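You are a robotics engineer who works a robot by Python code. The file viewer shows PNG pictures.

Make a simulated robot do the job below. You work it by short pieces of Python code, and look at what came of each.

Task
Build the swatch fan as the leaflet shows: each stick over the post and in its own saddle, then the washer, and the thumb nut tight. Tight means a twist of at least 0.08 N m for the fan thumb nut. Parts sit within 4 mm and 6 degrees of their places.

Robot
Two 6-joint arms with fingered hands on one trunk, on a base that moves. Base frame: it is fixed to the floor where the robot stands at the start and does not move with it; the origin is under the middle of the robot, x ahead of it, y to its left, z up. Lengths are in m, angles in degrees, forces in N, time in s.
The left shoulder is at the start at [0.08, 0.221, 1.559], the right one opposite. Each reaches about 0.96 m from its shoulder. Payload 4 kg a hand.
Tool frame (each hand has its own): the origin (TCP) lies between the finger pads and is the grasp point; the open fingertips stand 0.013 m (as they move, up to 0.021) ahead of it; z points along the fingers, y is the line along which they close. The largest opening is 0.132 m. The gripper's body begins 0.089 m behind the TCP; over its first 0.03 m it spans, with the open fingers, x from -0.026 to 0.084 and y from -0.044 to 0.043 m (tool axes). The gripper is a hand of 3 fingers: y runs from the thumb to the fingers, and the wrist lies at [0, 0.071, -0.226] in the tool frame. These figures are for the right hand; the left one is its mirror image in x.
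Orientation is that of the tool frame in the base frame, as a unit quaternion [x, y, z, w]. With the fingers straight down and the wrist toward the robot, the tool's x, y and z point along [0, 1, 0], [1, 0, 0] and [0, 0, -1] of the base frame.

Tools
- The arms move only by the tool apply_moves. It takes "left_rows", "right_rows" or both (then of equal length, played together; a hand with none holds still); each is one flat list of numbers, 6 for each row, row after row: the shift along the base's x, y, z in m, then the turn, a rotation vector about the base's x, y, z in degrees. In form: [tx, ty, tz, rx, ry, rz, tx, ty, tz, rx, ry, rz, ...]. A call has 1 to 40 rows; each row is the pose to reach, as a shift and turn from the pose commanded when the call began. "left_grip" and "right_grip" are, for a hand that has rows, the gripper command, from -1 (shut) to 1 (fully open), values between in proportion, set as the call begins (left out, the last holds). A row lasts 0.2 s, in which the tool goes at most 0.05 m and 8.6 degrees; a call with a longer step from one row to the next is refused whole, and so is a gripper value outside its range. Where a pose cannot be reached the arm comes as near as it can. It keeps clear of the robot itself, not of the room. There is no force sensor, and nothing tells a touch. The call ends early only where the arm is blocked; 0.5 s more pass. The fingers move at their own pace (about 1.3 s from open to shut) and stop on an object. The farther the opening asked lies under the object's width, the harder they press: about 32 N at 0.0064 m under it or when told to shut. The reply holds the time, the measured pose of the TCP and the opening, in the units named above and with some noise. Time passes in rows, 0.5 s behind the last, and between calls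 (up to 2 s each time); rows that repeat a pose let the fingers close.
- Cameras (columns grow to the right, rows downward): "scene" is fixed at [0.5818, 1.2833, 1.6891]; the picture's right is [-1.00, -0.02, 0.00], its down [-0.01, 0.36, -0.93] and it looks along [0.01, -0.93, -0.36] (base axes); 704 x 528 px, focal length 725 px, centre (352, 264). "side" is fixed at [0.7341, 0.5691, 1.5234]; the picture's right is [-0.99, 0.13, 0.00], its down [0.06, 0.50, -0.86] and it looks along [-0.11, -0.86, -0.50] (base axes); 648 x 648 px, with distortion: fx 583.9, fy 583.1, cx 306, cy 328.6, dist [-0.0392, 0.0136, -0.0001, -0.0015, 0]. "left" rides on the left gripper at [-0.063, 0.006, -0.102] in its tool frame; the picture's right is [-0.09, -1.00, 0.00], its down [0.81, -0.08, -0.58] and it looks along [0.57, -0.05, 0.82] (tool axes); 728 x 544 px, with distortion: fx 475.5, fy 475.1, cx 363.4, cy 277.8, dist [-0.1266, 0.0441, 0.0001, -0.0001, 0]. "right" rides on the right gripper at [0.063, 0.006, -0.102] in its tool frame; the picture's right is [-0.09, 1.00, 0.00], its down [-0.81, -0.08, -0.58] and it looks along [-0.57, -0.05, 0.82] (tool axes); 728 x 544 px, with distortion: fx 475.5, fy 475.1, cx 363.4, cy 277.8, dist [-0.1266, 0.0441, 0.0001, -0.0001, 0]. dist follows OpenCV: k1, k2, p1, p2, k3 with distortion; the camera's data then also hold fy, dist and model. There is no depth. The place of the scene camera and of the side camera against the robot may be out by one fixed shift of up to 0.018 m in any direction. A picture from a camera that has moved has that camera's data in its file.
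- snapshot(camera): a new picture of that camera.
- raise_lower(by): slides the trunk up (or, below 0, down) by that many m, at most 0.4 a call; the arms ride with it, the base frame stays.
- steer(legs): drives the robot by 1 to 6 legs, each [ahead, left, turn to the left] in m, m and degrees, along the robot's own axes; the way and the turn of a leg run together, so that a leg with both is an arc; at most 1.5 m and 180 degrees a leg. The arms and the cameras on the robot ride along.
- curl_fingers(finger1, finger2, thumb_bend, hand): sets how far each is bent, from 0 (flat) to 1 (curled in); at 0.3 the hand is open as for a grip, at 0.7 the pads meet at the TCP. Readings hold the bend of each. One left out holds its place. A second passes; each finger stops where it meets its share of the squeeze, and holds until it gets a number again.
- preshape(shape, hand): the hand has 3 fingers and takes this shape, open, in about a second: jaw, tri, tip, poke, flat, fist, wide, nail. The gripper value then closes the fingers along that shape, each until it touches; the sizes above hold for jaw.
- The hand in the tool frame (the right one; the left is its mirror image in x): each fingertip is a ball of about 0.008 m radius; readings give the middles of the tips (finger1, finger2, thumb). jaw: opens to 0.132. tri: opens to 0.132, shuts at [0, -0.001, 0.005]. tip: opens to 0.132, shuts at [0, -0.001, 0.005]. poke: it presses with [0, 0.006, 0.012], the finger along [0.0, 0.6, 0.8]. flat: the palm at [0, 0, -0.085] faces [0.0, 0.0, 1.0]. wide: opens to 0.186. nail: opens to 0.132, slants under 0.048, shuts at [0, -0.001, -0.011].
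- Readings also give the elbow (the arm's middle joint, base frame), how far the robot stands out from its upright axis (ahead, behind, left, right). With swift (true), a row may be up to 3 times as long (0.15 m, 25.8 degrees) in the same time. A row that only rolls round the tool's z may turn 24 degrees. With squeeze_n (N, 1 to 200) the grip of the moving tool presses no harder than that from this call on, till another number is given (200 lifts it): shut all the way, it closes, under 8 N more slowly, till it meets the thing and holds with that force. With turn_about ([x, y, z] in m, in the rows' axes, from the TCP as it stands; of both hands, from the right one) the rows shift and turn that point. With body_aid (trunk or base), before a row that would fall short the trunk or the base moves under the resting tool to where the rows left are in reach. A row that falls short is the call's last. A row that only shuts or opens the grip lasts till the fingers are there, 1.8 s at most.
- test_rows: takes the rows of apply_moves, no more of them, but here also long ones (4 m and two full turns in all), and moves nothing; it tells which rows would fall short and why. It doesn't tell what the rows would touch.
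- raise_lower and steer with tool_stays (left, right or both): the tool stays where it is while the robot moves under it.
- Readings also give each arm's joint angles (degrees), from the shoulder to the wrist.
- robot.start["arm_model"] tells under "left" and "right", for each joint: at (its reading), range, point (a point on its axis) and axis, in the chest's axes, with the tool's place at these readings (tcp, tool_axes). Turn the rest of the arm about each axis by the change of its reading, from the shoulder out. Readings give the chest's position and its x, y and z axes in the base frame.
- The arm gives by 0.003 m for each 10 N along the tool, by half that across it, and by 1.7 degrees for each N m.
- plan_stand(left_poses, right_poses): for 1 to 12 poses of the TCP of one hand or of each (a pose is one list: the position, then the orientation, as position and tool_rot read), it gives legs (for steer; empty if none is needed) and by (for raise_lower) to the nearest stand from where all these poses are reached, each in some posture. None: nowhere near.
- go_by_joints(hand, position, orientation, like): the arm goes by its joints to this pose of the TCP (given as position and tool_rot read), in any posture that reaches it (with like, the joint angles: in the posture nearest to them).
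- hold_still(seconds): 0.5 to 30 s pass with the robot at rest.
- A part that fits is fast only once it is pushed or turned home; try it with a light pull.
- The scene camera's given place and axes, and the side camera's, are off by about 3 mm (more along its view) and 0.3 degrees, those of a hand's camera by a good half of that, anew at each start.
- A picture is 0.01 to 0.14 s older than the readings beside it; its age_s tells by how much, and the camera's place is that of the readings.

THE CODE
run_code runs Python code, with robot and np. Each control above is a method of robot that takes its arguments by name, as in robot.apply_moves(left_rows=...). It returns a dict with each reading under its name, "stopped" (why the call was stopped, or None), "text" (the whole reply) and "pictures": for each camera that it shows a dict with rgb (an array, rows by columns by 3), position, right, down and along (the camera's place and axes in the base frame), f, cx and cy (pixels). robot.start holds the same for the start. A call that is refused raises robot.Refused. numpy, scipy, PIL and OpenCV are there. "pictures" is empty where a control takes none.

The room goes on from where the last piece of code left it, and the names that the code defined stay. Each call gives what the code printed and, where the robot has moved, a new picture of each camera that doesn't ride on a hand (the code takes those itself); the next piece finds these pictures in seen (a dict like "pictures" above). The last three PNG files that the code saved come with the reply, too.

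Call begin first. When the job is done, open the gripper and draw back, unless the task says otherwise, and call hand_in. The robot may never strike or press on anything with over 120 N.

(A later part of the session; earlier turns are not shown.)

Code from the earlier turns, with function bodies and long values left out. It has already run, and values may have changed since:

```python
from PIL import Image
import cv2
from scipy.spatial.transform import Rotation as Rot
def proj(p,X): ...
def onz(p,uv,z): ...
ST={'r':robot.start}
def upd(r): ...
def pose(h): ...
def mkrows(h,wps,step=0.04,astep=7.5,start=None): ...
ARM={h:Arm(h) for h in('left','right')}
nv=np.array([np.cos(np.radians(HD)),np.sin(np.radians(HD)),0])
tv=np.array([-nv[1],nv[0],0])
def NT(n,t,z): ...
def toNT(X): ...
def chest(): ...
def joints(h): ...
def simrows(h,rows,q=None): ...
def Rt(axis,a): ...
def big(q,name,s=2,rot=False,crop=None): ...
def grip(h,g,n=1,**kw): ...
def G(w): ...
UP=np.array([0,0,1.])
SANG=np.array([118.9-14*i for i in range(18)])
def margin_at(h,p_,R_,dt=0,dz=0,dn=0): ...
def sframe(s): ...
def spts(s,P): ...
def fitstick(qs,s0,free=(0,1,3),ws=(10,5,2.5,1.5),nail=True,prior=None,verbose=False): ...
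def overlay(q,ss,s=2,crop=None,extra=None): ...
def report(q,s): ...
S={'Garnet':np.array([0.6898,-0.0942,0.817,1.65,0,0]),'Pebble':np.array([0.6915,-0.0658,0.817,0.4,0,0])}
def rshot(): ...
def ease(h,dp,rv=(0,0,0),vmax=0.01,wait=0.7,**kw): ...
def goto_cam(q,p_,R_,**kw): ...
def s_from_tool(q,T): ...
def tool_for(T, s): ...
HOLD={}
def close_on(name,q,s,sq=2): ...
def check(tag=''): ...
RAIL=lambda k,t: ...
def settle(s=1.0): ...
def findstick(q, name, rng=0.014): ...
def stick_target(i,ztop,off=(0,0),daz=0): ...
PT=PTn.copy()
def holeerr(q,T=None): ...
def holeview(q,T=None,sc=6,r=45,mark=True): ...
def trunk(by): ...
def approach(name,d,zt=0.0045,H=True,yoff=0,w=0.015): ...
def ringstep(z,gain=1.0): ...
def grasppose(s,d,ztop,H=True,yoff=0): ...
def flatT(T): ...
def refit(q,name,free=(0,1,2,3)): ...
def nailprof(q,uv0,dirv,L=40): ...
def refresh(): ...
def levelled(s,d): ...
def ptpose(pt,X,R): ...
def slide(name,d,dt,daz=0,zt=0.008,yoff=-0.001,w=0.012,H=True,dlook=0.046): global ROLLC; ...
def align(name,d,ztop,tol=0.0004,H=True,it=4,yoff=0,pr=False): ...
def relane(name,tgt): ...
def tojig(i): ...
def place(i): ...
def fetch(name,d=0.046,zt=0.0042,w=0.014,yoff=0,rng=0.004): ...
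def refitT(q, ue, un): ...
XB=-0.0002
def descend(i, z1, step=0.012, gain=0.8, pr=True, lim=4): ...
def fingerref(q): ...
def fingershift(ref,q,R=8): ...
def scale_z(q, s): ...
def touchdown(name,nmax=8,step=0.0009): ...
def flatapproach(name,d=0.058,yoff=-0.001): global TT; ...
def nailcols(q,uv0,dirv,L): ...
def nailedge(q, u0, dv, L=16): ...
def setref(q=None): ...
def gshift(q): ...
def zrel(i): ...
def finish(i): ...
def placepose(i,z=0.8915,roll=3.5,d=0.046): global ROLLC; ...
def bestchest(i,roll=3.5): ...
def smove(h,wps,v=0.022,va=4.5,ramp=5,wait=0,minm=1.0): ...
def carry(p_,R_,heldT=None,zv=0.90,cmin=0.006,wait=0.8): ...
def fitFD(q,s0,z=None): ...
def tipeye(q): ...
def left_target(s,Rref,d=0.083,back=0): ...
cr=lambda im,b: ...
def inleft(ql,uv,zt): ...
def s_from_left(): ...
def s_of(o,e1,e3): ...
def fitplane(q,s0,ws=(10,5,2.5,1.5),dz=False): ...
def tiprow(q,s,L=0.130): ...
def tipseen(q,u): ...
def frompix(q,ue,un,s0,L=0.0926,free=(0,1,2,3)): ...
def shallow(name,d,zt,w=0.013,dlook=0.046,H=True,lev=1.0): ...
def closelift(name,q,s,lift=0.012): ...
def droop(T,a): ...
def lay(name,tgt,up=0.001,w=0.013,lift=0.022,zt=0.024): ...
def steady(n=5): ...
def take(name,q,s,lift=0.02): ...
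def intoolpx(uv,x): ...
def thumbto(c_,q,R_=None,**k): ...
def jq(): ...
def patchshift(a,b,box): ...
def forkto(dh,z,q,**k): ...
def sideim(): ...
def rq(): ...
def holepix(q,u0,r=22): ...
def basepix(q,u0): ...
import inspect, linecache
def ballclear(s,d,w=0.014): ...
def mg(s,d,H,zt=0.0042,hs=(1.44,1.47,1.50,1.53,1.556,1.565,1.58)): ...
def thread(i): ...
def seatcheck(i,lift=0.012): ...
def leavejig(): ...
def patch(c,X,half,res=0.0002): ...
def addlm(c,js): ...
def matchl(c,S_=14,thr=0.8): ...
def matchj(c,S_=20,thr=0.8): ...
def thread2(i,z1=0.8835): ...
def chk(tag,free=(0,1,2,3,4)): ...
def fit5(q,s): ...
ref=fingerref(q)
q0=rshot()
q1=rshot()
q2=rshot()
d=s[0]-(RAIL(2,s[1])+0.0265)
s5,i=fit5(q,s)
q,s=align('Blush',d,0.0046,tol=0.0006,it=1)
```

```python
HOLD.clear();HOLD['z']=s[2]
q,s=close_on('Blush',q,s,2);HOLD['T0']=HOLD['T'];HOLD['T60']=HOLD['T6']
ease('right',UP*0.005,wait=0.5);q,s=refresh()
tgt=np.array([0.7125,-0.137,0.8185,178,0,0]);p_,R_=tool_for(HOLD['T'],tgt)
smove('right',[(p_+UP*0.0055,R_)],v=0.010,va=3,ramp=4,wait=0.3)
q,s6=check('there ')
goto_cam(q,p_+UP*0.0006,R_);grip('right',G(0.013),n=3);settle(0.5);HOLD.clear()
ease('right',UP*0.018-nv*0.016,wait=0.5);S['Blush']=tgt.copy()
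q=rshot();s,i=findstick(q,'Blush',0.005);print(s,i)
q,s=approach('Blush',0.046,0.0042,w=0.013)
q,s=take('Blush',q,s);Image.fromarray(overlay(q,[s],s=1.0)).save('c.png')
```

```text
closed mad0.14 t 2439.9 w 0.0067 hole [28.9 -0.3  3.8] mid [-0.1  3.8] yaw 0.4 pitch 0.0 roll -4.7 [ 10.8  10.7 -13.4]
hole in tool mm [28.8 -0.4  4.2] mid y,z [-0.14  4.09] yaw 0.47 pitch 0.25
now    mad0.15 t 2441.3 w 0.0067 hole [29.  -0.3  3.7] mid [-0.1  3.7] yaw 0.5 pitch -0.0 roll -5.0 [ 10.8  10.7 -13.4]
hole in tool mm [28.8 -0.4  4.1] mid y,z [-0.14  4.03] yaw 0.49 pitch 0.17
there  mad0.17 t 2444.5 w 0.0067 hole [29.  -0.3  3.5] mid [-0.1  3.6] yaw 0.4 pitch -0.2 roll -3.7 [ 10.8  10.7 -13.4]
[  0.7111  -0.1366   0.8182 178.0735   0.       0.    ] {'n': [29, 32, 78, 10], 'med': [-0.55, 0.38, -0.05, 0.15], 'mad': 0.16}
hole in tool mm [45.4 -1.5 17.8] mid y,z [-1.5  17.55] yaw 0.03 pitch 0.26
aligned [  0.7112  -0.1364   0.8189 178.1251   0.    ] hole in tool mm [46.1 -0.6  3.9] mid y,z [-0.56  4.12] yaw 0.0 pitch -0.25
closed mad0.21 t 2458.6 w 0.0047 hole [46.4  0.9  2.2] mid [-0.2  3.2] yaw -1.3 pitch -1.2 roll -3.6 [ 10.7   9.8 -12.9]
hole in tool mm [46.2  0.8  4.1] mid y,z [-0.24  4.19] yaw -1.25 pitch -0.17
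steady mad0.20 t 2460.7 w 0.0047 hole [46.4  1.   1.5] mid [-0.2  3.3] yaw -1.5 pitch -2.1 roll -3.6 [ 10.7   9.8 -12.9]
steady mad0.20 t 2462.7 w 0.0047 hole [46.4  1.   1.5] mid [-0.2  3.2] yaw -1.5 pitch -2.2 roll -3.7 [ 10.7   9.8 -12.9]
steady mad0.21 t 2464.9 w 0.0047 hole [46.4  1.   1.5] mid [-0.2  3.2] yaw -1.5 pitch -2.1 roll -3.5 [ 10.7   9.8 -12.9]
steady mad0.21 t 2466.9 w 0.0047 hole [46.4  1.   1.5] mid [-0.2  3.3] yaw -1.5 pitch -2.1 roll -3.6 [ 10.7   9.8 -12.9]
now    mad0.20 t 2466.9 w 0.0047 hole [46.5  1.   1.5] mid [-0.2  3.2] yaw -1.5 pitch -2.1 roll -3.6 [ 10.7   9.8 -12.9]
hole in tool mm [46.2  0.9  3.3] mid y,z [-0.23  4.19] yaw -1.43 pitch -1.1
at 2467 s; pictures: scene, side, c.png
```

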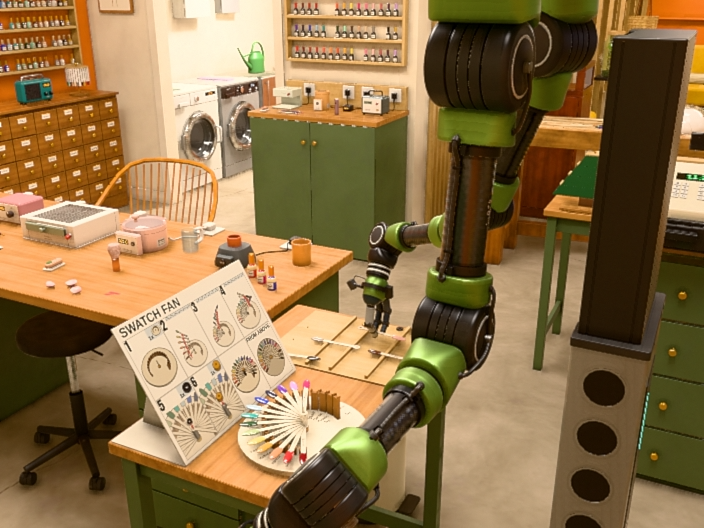

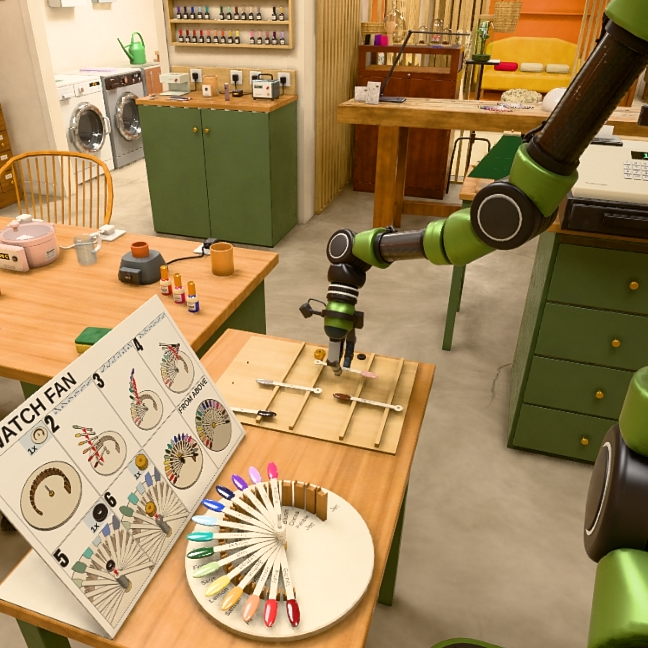

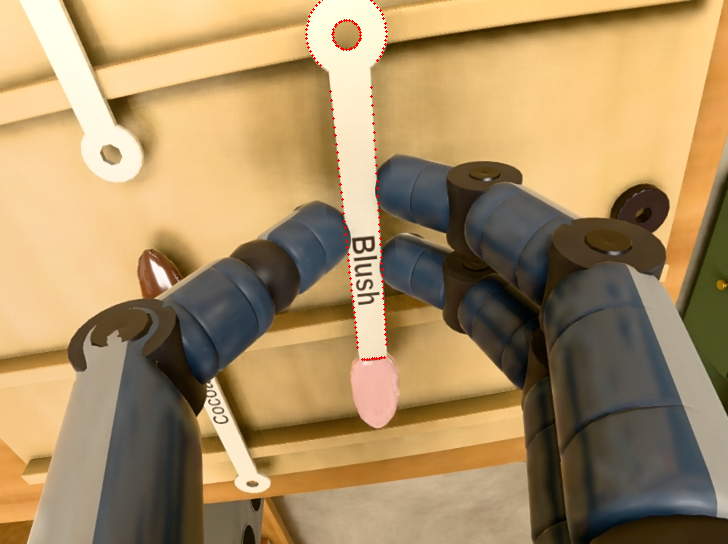

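```python
from scipy import ndimage as ndi
def direct(q,pr=True,upd_T=True):
    T=HOLD['T'];s=s_from_tool(q,T);u=proj(q,sframe(s)[0])[0];r=24;sc=4
    g=cv2.getRectSubPix(cv2.cvtColor(q['rgb'],cv2.COLOR_RGB2GRAY).astype(np.float32),(2*r+1,2*r+1),(float(u[0]),float(u[1])))
    g=cv2.resize(g,None,fx=sc,fy=sc,interpolation=cv2.INTER_LINEAR);c0=(2*r+1)*sc/2-0.5
    yy,xx=np.mgrid[:g.shape[0],:g.shape[1]];rr=np.hypot(xx-c0,yy-c0)/sc
    lev=np.median(g[(rr>20)&(rr<24)]);m=(g<lev-30)&(rr<22);f=ndi.binary_fill_holes(m)
    l,n=ndi.label(f)
    if n==0: return None
    j=1+np.argmax(ndi.sum(f,l,range(1,n+1)));H_=l==j;Rh=np.sqrt(H_.sum()/np.pi)/sc
    uh=u+(np.array(ndi.center_of_mass(H_))[::-1]-c0)/sc
    dk=np.percentile(g[H_],8);b=H_&(g>max((lev+dk)/2,lev-45))&ndi.binary_erosion(H_,iterations=3);l,n=ndi.label(b)
    if n==0 or not 13.3<Rh<16.5: 
        if pr: print('   direct: no (Rh %.1f)'%Rh)
        return None
    j=1+np.argmax(ndi.sum(b,l,range(1,n+1)));B_=l==j;Rp=np.sqrt(B_.sum()/np.pi)/sc;up=u+(np.array(ndi.center_of_mass(B_))[::-1]-c0)/sc
    ys,xs=np.nonzero(B_);ev=np.linalg.eigvalsh(np.cov(xs,ys));ok=5.8<Rp<8.8 and ev[0]/ev[1]>0.7
    P_=onz(q,uh,s[2]);dT=q['TR'].T@(np.ravel(P_)-sframe(s)[0])
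    dp=np.ravel(onz(q,up,PT[2]))-PT
    if pr: print('   direct: Rh %.1f Rp %.1f hole off'%(Rh,Rp),(dT[:2]*1000).round(2),'post off',((q['TR'].T@dp)[:2]*1000).round(2),ok)
    if not ok or np.linalg.norm(dT)>0.001 or np.linalg.norm(dp)>0.002: return None
    if upd_T: HOLD['T']=(T[0]+dT*[1,1,0],T[1],T[2])
    c=dict(q);c['position']=q['position']-dp;c['tp']=q['tp']-dp;return c
def servo2(i,z,tol=0.00035,it=8):
    for k in range(it+1):
        q=jq();e,s=holeerr(q);dd=False
        if np.linalg.norm(e)<0.0015 and abs(s[2]-z)<0.003:
            c=direct(q)
            if c is not None: q=c;e,s=holeerr(q);dd=True
        da=(s[3]-SANG[i]+180)%360-180
        print('   err mm',(e*1000).round(2),'z %.4f daz %.1f pitch %.1f'%(s[2],da,s[4]),'n',q.get('jn'),round(q.get('je',-1),2),dd)
        if (np.linalg.norm(e-[XB/2,0])<tol and abs(s[2]-z)<0.001 and abs(da)<0.7) or k==it: break
        t=stick_target(i,z);p_,R_=tool_for(HOLD['T'],t)
        rv=np.degrees((R_*Rot.from_matrix(q['TR']).inv()).as_rotvec())
        if np.linalg.norm(rv)<0.6:
            dp=NT(*t[:3])-sframe(s)[0]
            if np.linalg.norm(dp)<0.002: dp=dp*0.75
            ease('right',dp,wait=0.8)
        else: ease('right',p_-q['tp'],rv,wait=0.8)
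    return q,e,s,dd
def tojig2(i):
    p_,R_=tool_for(HOLD['T'],stick_target(i,0.903))
    carry(p_,R_,heldT=HOLD['T'],zv=0.91)
    q=rshot();g=gshift(q);print('grip shift',g.round(2),ST['r']['right_gripper_width'])
    if np.abs(g[:2]).max()>3 or ST['r']['right_gripper_width']<0.003: big(q,'err.png',1.5);raise RuntimeError('moved in grip')
    q,e,s,dd=servo2(i,0.8915);setref()
    Image.fromarray(overlay(q,[],s=1.3,extra=[PT])).save('a.png');Image.fromarray(holeview(q,sc=5)).save('b.png');return q
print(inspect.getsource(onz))
q=tojig2(14)
```

```text
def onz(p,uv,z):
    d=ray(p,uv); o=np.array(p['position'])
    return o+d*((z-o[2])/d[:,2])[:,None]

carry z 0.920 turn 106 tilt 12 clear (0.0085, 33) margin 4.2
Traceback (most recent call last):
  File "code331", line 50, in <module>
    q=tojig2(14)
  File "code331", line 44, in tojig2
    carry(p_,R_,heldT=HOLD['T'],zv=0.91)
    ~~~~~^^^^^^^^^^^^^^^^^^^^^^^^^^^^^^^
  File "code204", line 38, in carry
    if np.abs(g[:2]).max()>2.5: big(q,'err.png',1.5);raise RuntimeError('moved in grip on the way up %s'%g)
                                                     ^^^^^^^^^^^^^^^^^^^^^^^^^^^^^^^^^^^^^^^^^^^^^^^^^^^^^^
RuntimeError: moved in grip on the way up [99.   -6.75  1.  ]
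at 2470 s; pictures: scene, side, err.png
```

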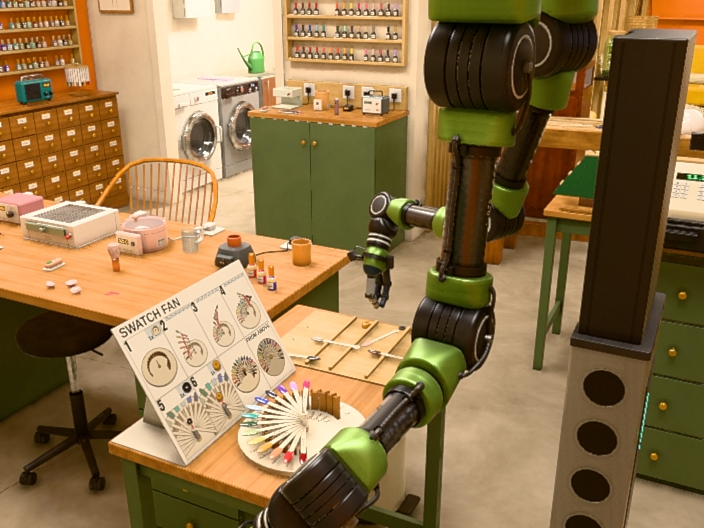

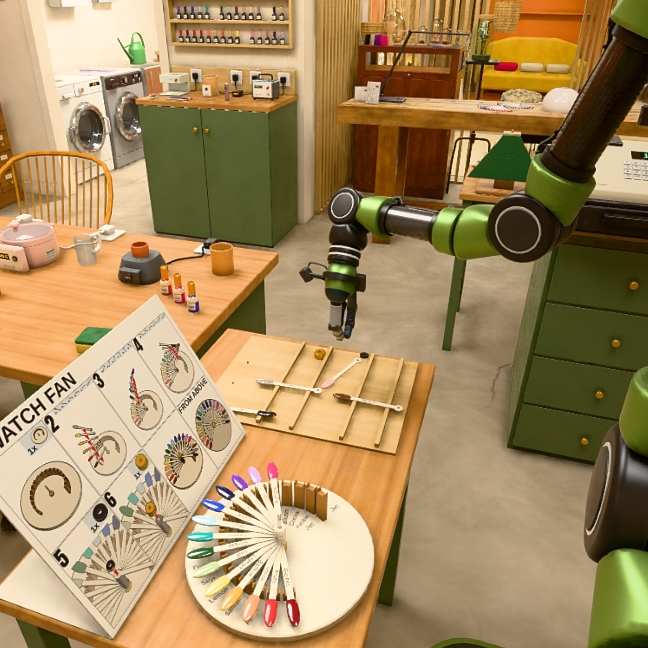

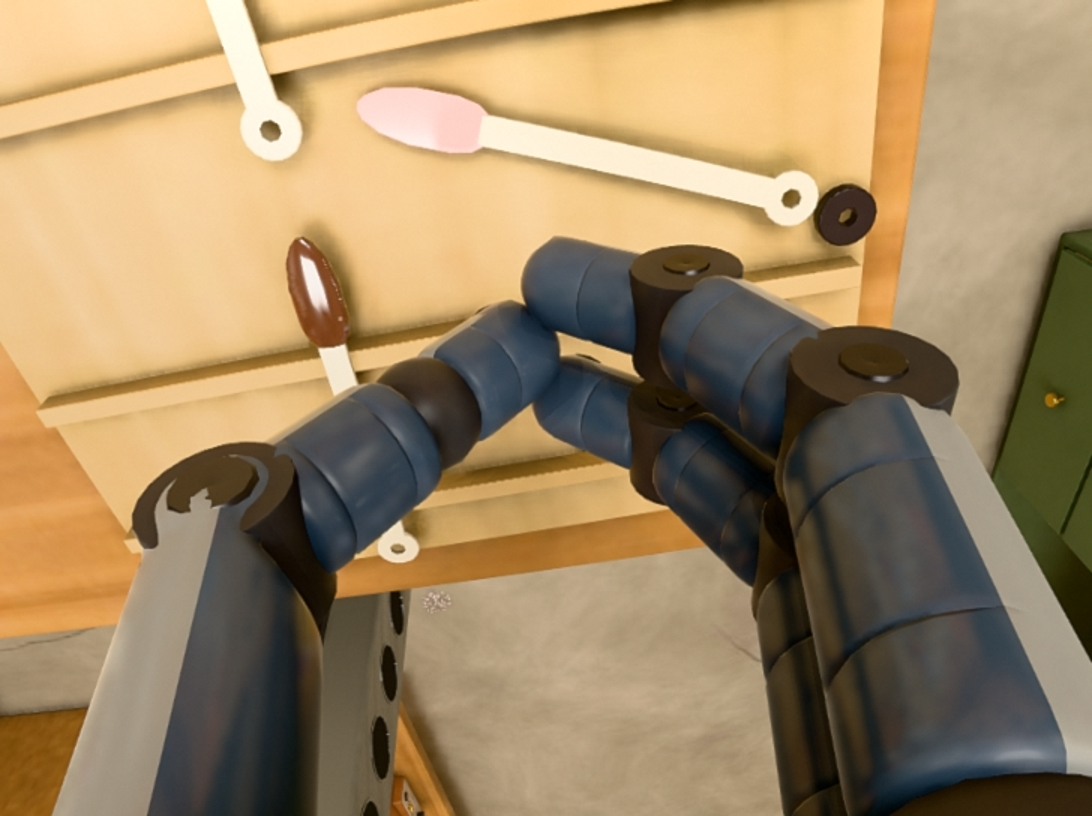

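```python
HOLD.clear()
import re
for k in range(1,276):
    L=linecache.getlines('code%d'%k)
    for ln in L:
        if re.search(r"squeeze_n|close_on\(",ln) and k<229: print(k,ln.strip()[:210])
q=rshot();qB=q
```

```text
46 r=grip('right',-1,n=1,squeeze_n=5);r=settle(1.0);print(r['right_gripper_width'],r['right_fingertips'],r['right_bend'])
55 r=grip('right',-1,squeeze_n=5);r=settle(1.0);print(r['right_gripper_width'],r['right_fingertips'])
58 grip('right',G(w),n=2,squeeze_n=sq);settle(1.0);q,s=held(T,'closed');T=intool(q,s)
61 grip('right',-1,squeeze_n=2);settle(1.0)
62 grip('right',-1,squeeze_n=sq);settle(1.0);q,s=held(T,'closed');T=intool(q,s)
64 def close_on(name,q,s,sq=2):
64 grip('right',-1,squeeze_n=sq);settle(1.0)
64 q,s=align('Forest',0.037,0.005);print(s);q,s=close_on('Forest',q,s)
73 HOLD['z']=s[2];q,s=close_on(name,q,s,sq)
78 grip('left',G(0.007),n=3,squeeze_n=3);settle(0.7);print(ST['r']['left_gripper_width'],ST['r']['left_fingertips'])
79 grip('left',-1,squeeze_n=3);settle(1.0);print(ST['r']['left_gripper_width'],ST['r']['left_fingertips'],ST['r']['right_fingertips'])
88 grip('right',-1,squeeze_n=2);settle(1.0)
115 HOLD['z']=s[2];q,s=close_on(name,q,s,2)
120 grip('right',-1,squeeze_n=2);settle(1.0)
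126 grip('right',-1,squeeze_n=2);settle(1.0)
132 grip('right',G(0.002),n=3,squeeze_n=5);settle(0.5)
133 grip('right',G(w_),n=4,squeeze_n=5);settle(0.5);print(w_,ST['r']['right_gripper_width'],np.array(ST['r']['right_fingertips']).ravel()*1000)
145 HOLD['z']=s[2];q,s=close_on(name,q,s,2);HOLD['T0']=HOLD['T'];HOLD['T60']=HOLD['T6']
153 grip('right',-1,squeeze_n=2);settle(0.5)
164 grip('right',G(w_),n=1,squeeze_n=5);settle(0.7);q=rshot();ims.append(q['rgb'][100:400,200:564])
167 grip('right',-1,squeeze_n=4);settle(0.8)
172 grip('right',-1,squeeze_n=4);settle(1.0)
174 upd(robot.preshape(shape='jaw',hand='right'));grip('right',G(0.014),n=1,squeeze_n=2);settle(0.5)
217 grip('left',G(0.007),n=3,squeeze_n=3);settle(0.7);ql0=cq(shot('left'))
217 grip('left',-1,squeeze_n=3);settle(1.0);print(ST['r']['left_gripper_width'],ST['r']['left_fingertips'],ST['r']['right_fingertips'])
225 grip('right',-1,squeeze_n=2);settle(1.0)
at 2470 s; pictures: none, as the robot has not moved
```

```python
q=rshot()
s=frompix(q,(793/1.5-0.17,198/1.5-0.17),(483/1.5-0.17,131/1.5-0.17),[0.64,-0.21,0.809,70,0,0]);print(s)
s=frompix(q,(793/1.5-0.17,198/1.5-0.17),(483/1.5-0.17,131/1.5-0.17),[0.64,-0.21,0.8095,70,0,0],free=(0,1,3));print(s)
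s,i=fitFD(q,s);print(s,i);S['Blush']=s
print('washer',toNT(onz(q,np.array([[846/1.5,214/1.5]]),0.8098)[0]))
for d in(0.05,0.055): print(toNT(spts(s,np.array([[d,0]]))[0]),RAIL(2,-0.17),RAIL(3,-0.17))
ROLLC=0
print(mg(s,0.052,False,-0.004),mg(s,0.052,False,0.04))
ln=[0.7235,-0.15,0.818,180,0,0];print(mg(ln,0.052,False,-0.004),mg(ln,0.052,False,0.03))
Image.fromarray(overlay(q,[s],s=1.5)).save('a.png')
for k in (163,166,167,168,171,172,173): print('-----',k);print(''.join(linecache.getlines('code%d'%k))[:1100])
```

```text
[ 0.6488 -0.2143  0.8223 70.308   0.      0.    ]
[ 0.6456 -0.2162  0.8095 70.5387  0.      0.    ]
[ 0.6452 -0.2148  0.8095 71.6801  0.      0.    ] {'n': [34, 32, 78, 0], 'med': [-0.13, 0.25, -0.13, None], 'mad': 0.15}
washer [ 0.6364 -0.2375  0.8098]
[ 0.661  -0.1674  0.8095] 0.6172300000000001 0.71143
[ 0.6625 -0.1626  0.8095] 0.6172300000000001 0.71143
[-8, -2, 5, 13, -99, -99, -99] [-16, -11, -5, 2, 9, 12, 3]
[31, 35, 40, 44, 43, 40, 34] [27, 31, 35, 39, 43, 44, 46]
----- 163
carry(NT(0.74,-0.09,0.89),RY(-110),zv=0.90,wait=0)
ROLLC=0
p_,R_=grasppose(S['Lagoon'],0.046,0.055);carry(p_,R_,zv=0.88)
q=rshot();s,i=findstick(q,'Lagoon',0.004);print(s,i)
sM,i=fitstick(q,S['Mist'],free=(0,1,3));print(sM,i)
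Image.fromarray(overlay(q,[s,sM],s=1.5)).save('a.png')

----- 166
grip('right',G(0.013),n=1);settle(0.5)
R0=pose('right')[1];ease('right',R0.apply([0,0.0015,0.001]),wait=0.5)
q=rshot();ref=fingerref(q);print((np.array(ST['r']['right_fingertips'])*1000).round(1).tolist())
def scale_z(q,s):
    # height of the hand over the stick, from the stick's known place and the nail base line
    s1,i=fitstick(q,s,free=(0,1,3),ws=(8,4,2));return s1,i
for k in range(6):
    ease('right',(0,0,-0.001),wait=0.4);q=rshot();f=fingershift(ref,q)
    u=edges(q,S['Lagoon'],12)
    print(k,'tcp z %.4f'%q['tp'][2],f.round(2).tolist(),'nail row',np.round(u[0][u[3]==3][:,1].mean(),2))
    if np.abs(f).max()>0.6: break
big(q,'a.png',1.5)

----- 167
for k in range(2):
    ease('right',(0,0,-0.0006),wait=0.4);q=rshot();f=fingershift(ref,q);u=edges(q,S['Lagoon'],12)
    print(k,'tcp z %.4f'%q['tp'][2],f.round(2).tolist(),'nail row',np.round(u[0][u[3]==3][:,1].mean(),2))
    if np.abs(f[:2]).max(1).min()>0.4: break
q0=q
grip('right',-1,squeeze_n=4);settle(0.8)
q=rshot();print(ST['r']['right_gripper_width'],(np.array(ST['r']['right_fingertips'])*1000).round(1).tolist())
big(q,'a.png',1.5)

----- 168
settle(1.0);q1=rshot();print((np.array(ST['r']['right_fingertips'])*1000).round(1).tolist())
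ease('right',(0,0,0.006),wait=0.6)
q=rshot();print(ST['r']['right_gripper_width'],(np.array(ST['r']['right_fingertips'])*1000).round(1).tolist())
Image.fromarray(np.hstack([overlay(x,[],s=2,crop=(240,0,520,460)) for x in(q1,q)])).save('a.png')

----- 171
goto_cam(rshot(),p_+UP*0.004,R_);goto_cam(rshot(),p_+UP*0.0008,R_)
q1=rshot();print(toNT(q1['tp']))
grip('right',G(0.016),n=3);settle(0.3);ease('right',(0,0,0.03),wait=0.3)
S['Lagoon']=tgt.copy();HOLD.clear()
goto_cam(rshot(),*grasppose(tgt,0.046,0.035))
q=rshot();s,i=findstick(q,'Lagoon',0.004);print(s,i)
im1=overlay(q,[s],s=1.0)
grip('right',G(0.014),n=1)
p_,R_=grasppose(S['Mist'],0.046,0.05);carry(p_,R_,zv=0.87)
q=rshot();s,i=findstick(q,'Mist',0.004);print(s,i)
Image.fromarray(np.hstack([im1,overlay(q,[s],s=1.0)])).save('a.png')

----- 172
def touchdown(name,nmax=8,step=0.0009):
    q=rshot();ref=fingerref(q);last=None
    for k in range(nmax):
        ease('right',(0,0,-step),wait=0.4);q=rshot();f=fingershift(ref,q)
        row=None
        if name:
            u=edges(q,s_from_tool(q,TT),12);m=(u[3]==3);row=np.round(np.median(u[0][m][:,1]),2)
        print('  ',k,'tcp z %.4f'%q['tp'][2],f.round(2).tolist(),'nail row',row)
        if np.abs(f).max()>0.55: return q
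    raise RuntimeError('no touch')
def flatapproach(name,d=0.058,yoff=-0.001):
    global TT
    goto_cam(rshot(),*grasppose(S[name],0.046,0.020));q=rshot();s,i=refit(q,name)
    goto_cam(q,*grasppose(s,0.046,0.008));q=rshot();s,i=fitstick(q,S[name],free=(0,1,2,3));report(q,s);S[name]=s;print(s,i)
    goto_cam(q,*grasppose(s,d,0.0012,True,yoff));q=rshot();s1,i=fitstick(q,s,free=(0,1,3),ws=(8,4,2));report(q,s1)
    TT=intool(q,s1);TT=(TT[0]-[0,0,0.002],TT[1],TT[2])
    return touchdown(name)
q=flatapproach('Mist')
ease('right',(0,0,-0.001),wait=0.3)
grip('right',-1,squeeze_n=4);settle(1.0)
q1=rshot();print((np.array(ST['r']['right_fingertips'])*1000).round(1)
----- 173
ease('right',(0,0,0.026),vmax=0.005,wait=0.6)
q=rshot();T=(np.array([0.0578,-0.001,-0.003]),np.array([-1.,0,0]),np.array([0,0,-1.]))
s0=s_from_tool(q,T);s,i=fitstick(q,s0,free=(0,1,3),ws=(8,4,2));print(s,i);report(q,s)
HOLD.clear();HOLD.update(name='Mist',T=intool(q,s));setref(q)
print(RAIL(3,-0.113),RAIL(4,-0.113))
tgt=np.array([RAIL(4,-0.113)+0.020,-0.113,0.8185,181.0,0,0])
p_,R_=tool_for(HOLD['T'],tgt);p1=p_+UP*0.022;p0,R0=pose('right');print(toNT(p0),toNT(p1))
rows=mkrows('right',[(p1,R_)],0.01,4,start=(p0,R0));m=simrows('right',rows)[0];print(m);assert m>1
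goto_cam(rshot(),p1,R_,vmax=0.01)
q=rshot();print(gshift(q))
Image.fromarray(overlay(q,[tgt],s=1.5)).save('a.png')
at 2470 s; pictures: a.png
```

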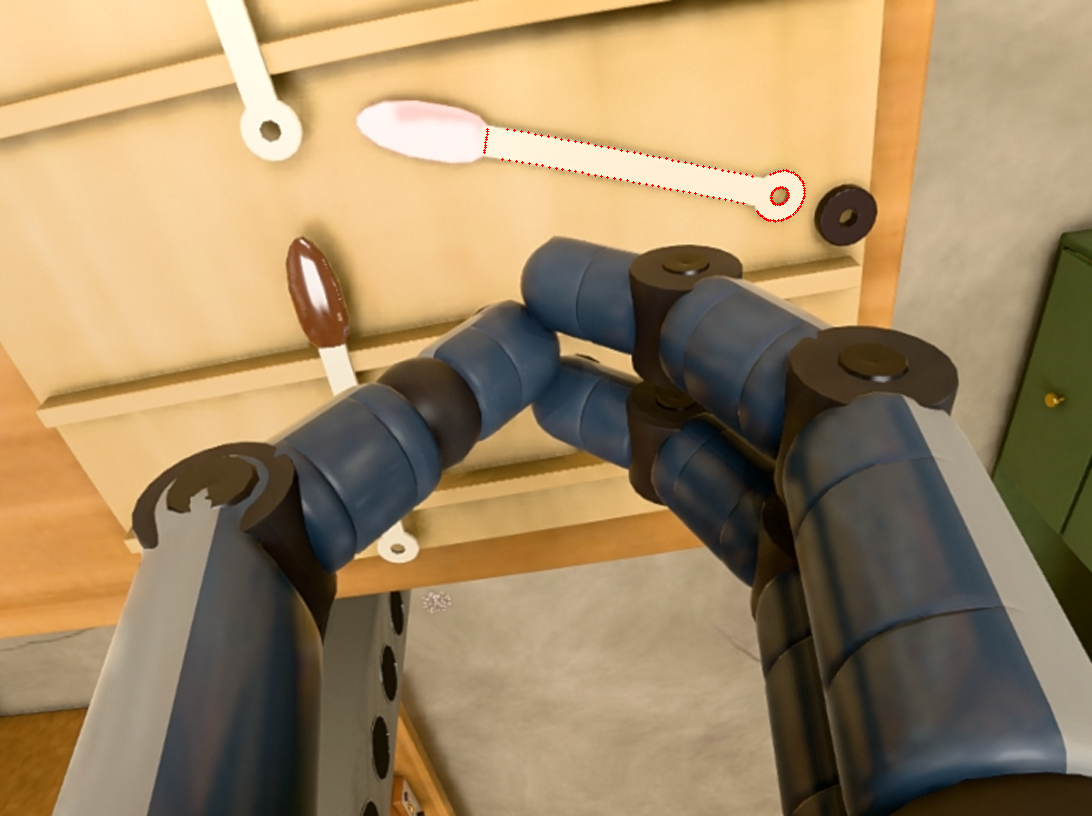

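```python
hs=(1.47,1.50,1.52,1.535,1.55,1.565,1.58)
for H,d in((True,0.068),(False,0.046)):
    print(H,mg(s,d,H,-0.004,hs),mg(s,d,H,0.025,hs),margin_at('right',*grasppose(s,d,-0.004,H),dz=1.53-chest()[0][2])[1])
print(ARM['right'].lo if hasattr(ARM['right'],'lo') else robot.start['arm_model']['right'])
print(joints('right'),toNT(pose('right')[0]))
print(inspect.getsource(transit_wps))
```

```text
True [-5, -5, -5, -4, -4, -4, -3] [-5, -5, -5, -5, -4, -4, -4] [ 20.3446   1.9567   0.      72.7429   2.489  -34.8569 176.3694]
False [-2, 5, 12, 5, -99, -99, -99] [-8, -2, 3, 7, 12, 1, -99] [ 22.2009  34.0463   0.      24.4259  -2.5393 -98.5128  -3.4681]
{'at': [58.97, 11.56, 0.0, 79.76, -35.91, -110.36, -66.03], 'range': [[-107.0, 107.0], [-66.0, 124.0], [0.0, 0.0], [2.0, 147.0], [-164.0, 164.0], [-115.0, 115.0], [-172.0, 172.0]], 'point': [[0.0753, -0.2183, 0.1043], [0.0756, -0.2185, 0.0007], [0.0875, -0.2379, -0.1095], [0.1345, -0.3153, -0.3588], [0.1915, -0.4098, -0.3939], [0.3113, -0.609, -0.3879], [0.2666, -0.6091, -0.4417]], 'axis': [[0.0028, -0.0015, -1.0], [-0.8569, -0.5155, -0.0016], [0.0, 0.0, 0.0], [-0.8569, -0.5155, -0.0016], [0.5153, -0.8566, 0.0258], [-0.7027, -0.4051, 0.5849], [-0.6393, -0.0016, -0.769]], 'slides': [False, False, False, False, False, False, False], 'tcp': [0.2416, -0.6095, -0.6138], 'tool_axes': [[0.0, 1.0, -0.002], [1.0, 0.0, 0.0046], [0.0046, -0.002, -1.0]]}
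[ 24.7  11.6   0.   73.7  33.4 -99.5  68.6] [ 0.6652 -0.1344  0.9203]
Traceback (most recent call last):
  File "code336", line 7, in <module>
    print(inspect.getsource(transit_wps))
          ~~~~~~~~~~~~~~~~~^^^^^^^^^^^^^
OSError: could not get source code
at 2470 s; pictures: none, as the robot has not moved
```

```python
grip('right',G(0.016),n=1,squeeze_n=20)
upd(robot.preshape(shape='nail',hand='right'));grip('right',G(0.009),n=6,squeeze_n=20);settle(0.5)
ease('right',-UP*0.06-tv*0.03,vmax=0.02,wait=0)
trunk(1.523-chest()[0][2])
p_,R_=grasppose(S['Blush'],0.046,0.022,False);p0,R0=pose('right')
pm=np.r_[p_[:2],0.845]
Rm=Rt(tv,-10)*R_;print(toNT(Rm.as_matrix()[:,2]))
if toNT(Rm.as_matrix()[:,2])[0]<0: Rm=Rt(tv,10)*R_
wps=[(pm,Rm),(p_,R_)];print(simrows('right',mkrows('right',wps,0.02,4,start=(p0,R0)))[0])
smove('right',wps,wait=0.6)
q=rshot();s,i=fitstick(q,S['Blush'],free=(0,1,3),ws=(14,8,4,2),nail=False);print(s,i);report(q,s);print(joints('right'))
Image.fromarray(overlay(q,[s],s=1.5,extra=[NT(RAIL(k,t_),t_,0.8158) for k in(2,3) for t_ in np.arange(-0.22,-0.1,0.005)])).save('a.png')
```

```text
chest [0.1766 0.2196 1.525 ] [ 0.666  -0.1653  0.8591] [ 28.   14.2   0.   68.8  32.4 -99.5  64.6]
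[ 0.1736 -0.     -0.9848]
4.147043496207559
[ 0.6471 -0.2143  0.8095 71.5434  0.      0.    ] {'n': [28, 32, 63, 0], 'med': [0.03, 0.1, 0.08, None], 'mad': 0.12}
hole in tool mm [-45.5   1.6  23. ] mid y,z [ 1.87 23.07] yaw 179.71 pitch -0.04
[  22.    25.5    0.    46.3   -2.5 -111.7   -4. ]
at 2486 s; pictures: scene, side, a.png
```

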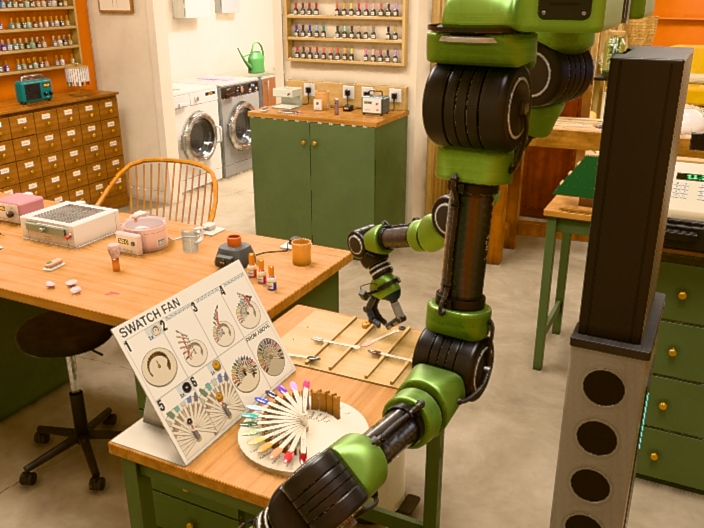

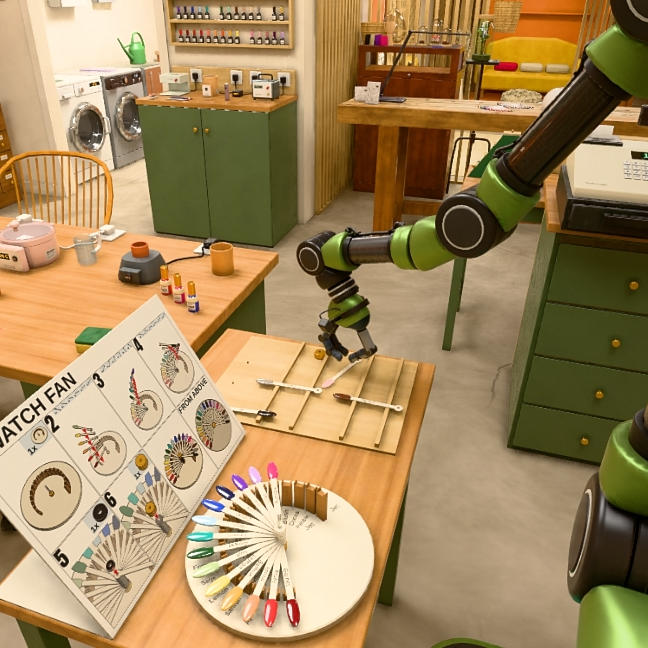

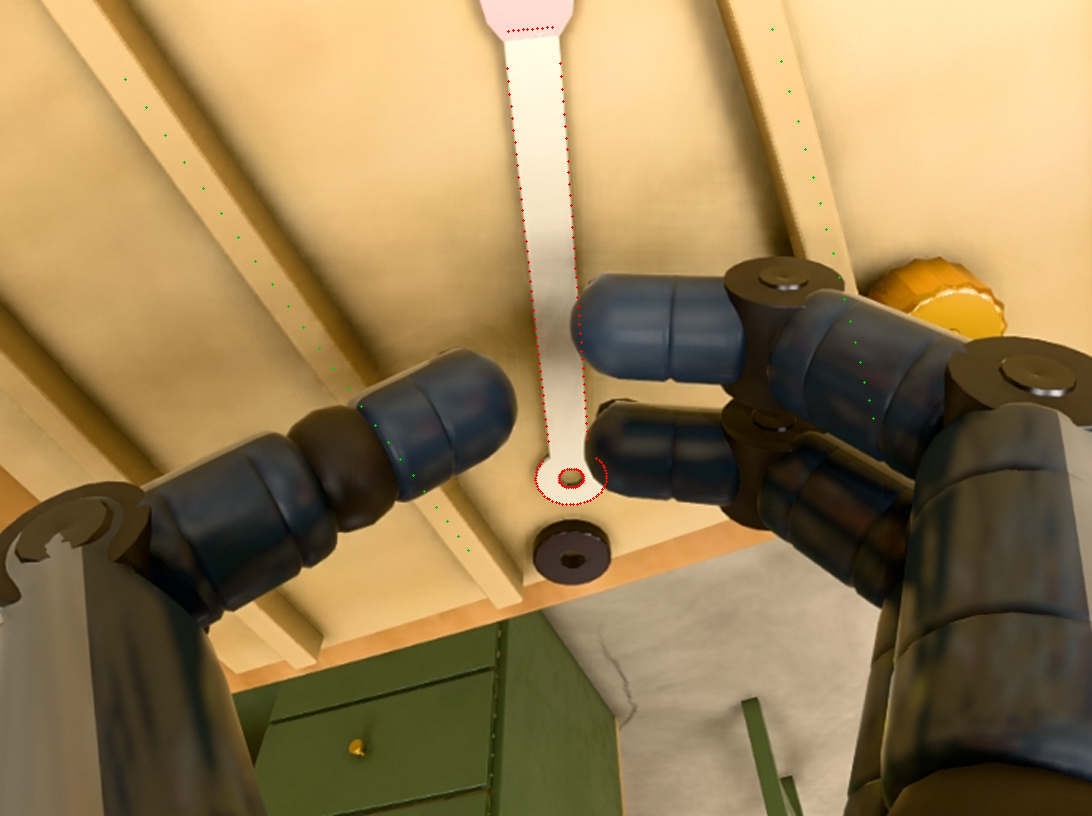

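```python
goto_cam(q,*grasppose(s,0.048,0.005,False,0.0005));q=rshot();s,i=fitstick(q,s,free=(0,1,3),ws=(10,5,2),nail=False);print(s,i);report(q,s)
goto_cam(q,*grasppose(s,0.048,0.0005,False,0.0007));q=rshot();s,i=fitstick(q,s,free=(0,1,3),ws=(10,5,2),nail=False);print(s,i);report(q,s)
ref=fingerref(q);u=proj(q,NT(0.638,-0.237,0.8098))[0].astype(int);box=(u[0]-30,u[1]-22,u[0]+30,u[1]+24);last=q
for k in range(7):
    ease('right',-UP*0.001,wait=0.4);q=rshot();ps=patchshift(last,q,box);last=q;f=fingershift(ref,q)
    print(k,'tcp %.4f'%q['tp'][2],ps,f.round(2).tolist(),round(joints('right')[3]))
    if q['tp'][2]<0.8075 and ps is not None and ps[1]<0.5 and np.abs(f).max()>0.4: break
Image.fromarray(overlay(q,[s],s=1.5)).save('a.png')
```

```text
[ 0.6478 -0.2148  0.8095 71.4569  0.      0.    ] {'n': [32, 32, 53, 0], 'med': [-0.05, 0.09, 0.0, None], 'mad': 0.12}
hole in tool mm [-48.1   0.8   5.4] mid y,z [1.06 5.49] yaw 179.72 pitch -0.11
[ 0.647  -0.2156  0.8095 71.6181  0.      0.    ] {'n': [32, 32, 51, 0], 'med': [-0.1, 0.08, -0.08, None], 'mad': 0.14}
hole in tool mm [-48.8   1.1   1.2] mid y,z [0.94 1.25] yaw -179.76 pitch -0.06
0 tcp 0.8080 (np.float64(-0.56), np.float64(1.03)) [[0.11, 0.02], [-0.05, 0.05], [0.08, 0.03]] 35
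1 tcp 0.8087 (np.float64(-0.64), np.float64(1.14)) [[0.03, 0.03], [-0.02, 0.05], [-0.04, 0.05]] 35
2 tcp 0.8068 (np.float64(1.21), np.float64(3.95)) [[0.05, 0.06], [0.04, 0.05], [-0.03, 0.12]] 34
3 tcp 0.8065 (np.float64(-1.15), np.float64(0.91)) [[0.06, 0.07], [-0.01, 0.06], [-0.03, 0.13]] 34
4 tcp 0.8051 (np.float64(1.89), np.float64(2.53)) [[0.05, 0.09], [-0.04, 0.08], [-0.02, 0.14]] 34
5 tcp 0.8049 (np.float64(-0.41), np.float64(0.11)) [[0.05, 0.11], [-0.02, 0.08], [0.32, 0.43]] 33
at 2496 s; pictures: scene, side, a.png
```

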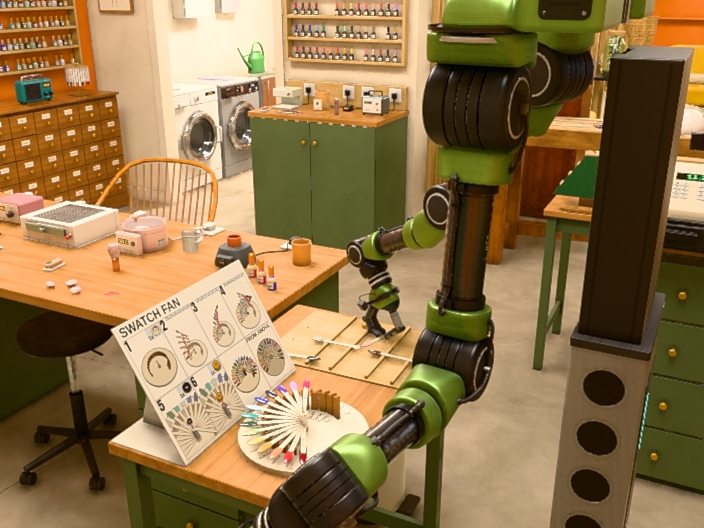

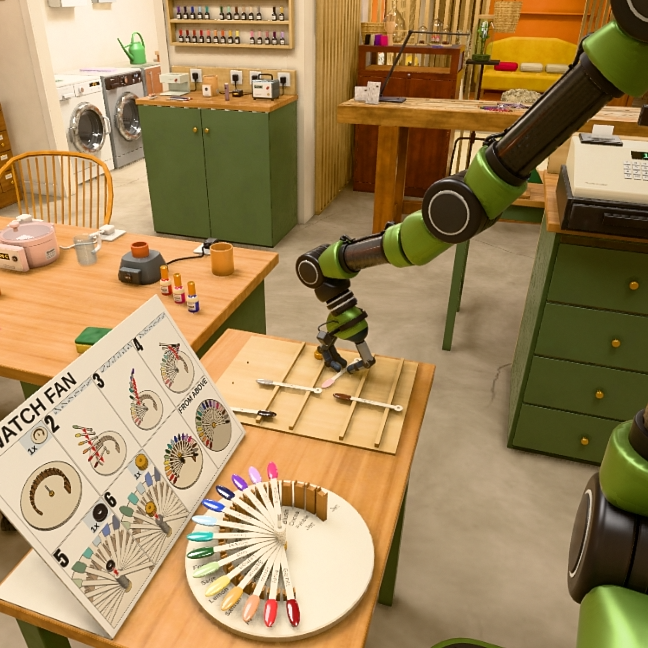

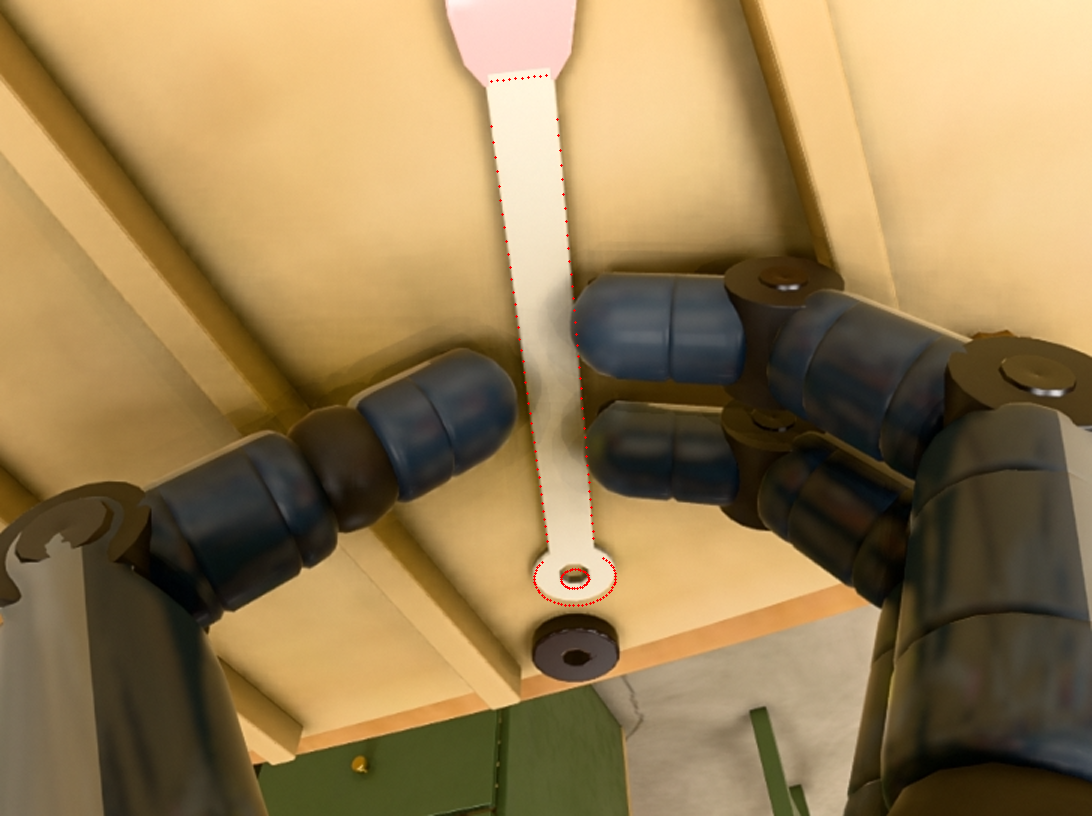

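```python
q0=rshot()
grip('right',-1,squeeze_n=4);settle(1.0)
q1=rshot();print((np.array(ST['r']['right_fingertips'])*1000).round(1).tolist())
ease('right',(0,0,0.006),wait=1.0)
q2=rshot();print((np.array(ST['r']['right_fingertips'])*1000).round(1).tolist())
Image.fromarray(np.hstack([overlay(x,[],s=1.7,crop=(230,0,510,480)) for x in(q0,q1,q2)])).save('a.png')
```

```text
[[11.8, 7.9, -11.2], [-12.4, 8.2, -11.4], [0.0, -8.7, -12.5]]
[[11.8, 7.5, -11.0], [-12.0, 7.8, -9.5], [-0.4, -8.7, -12.3]]
at 2500 s; pictures: scene, side, a.png
```

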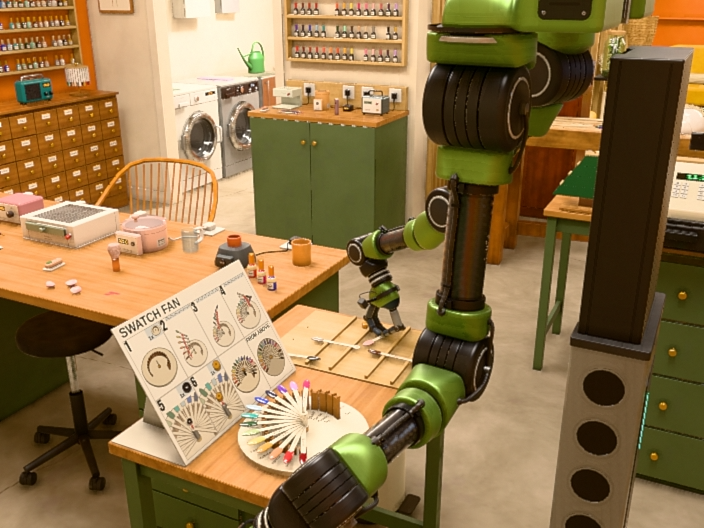

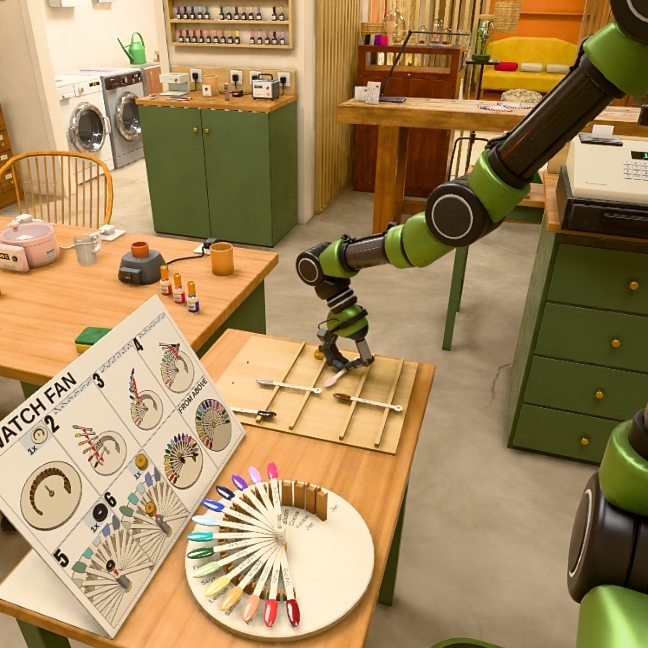

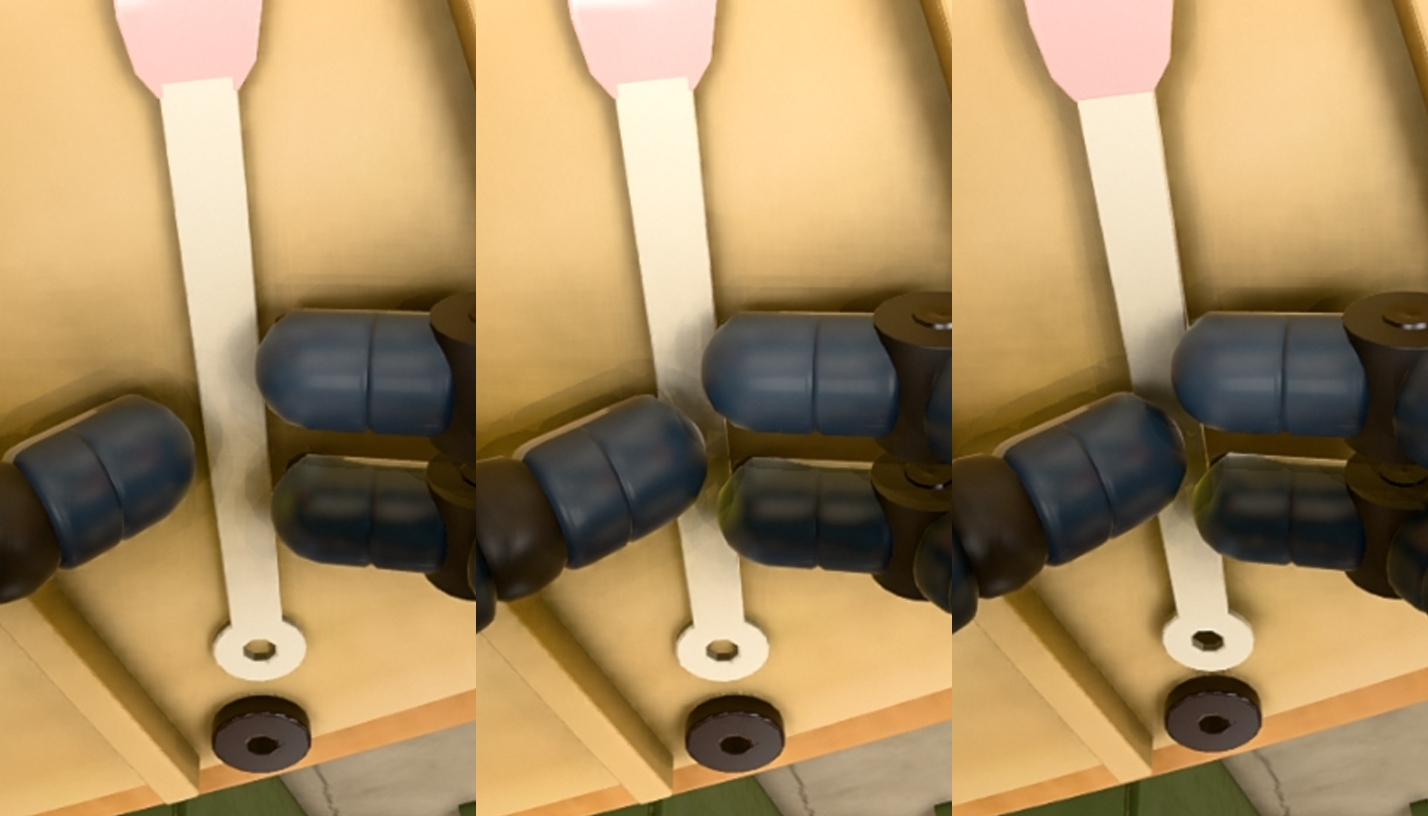

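```python
ease('right',UP*0.014+tv*0.008,wait=1.0)
q=rshot();T=(np.array([-0.048,0.0,-0.002]),np.array([1.,0,-0.05]),np.array([0,0,-1.]));s0=s_from_tool(q,T)
s,i=fitstick(q,s0,free=(0,1,3),ws=(14,8),nail=False);s,i=fitstick(q,s,free=(0,1,2,3,4),ws=(8,4,2,1.5),nail=False);print(s,i);report(q,s)
print((np.array(ST['r']['right_fingertips'])*1000).round(1).tolist(),joints('right'),toNT(q['tp']))
Image.fromarray(overlay(q,[s],s=1.5)).save('a.png')
```

```text
[ 0.6467 -0.2063  0.8259 73.4128  1.6473  0.1117] {'n': [29, 32, 42, 0], 'med': [-0.05, 0.11, -0.05, None], 'mad': 0.24}
hole in tool mm [-48.3   0.5  -2.4] mid y,z [-1.24 -3.82] yaw -177.93 pitch 1.64
[[11.8, 7.5, -11.0], [-11.8, 7.9, -11.4], [-0.4, -8.7, -12.3]] [  20.9   26.1    0.    43.7   -1.5 -109.8   -2.3] [ 0.6616 -0.1604  0.8235]
at 2503 s; pictures: scene, side, a.png
```

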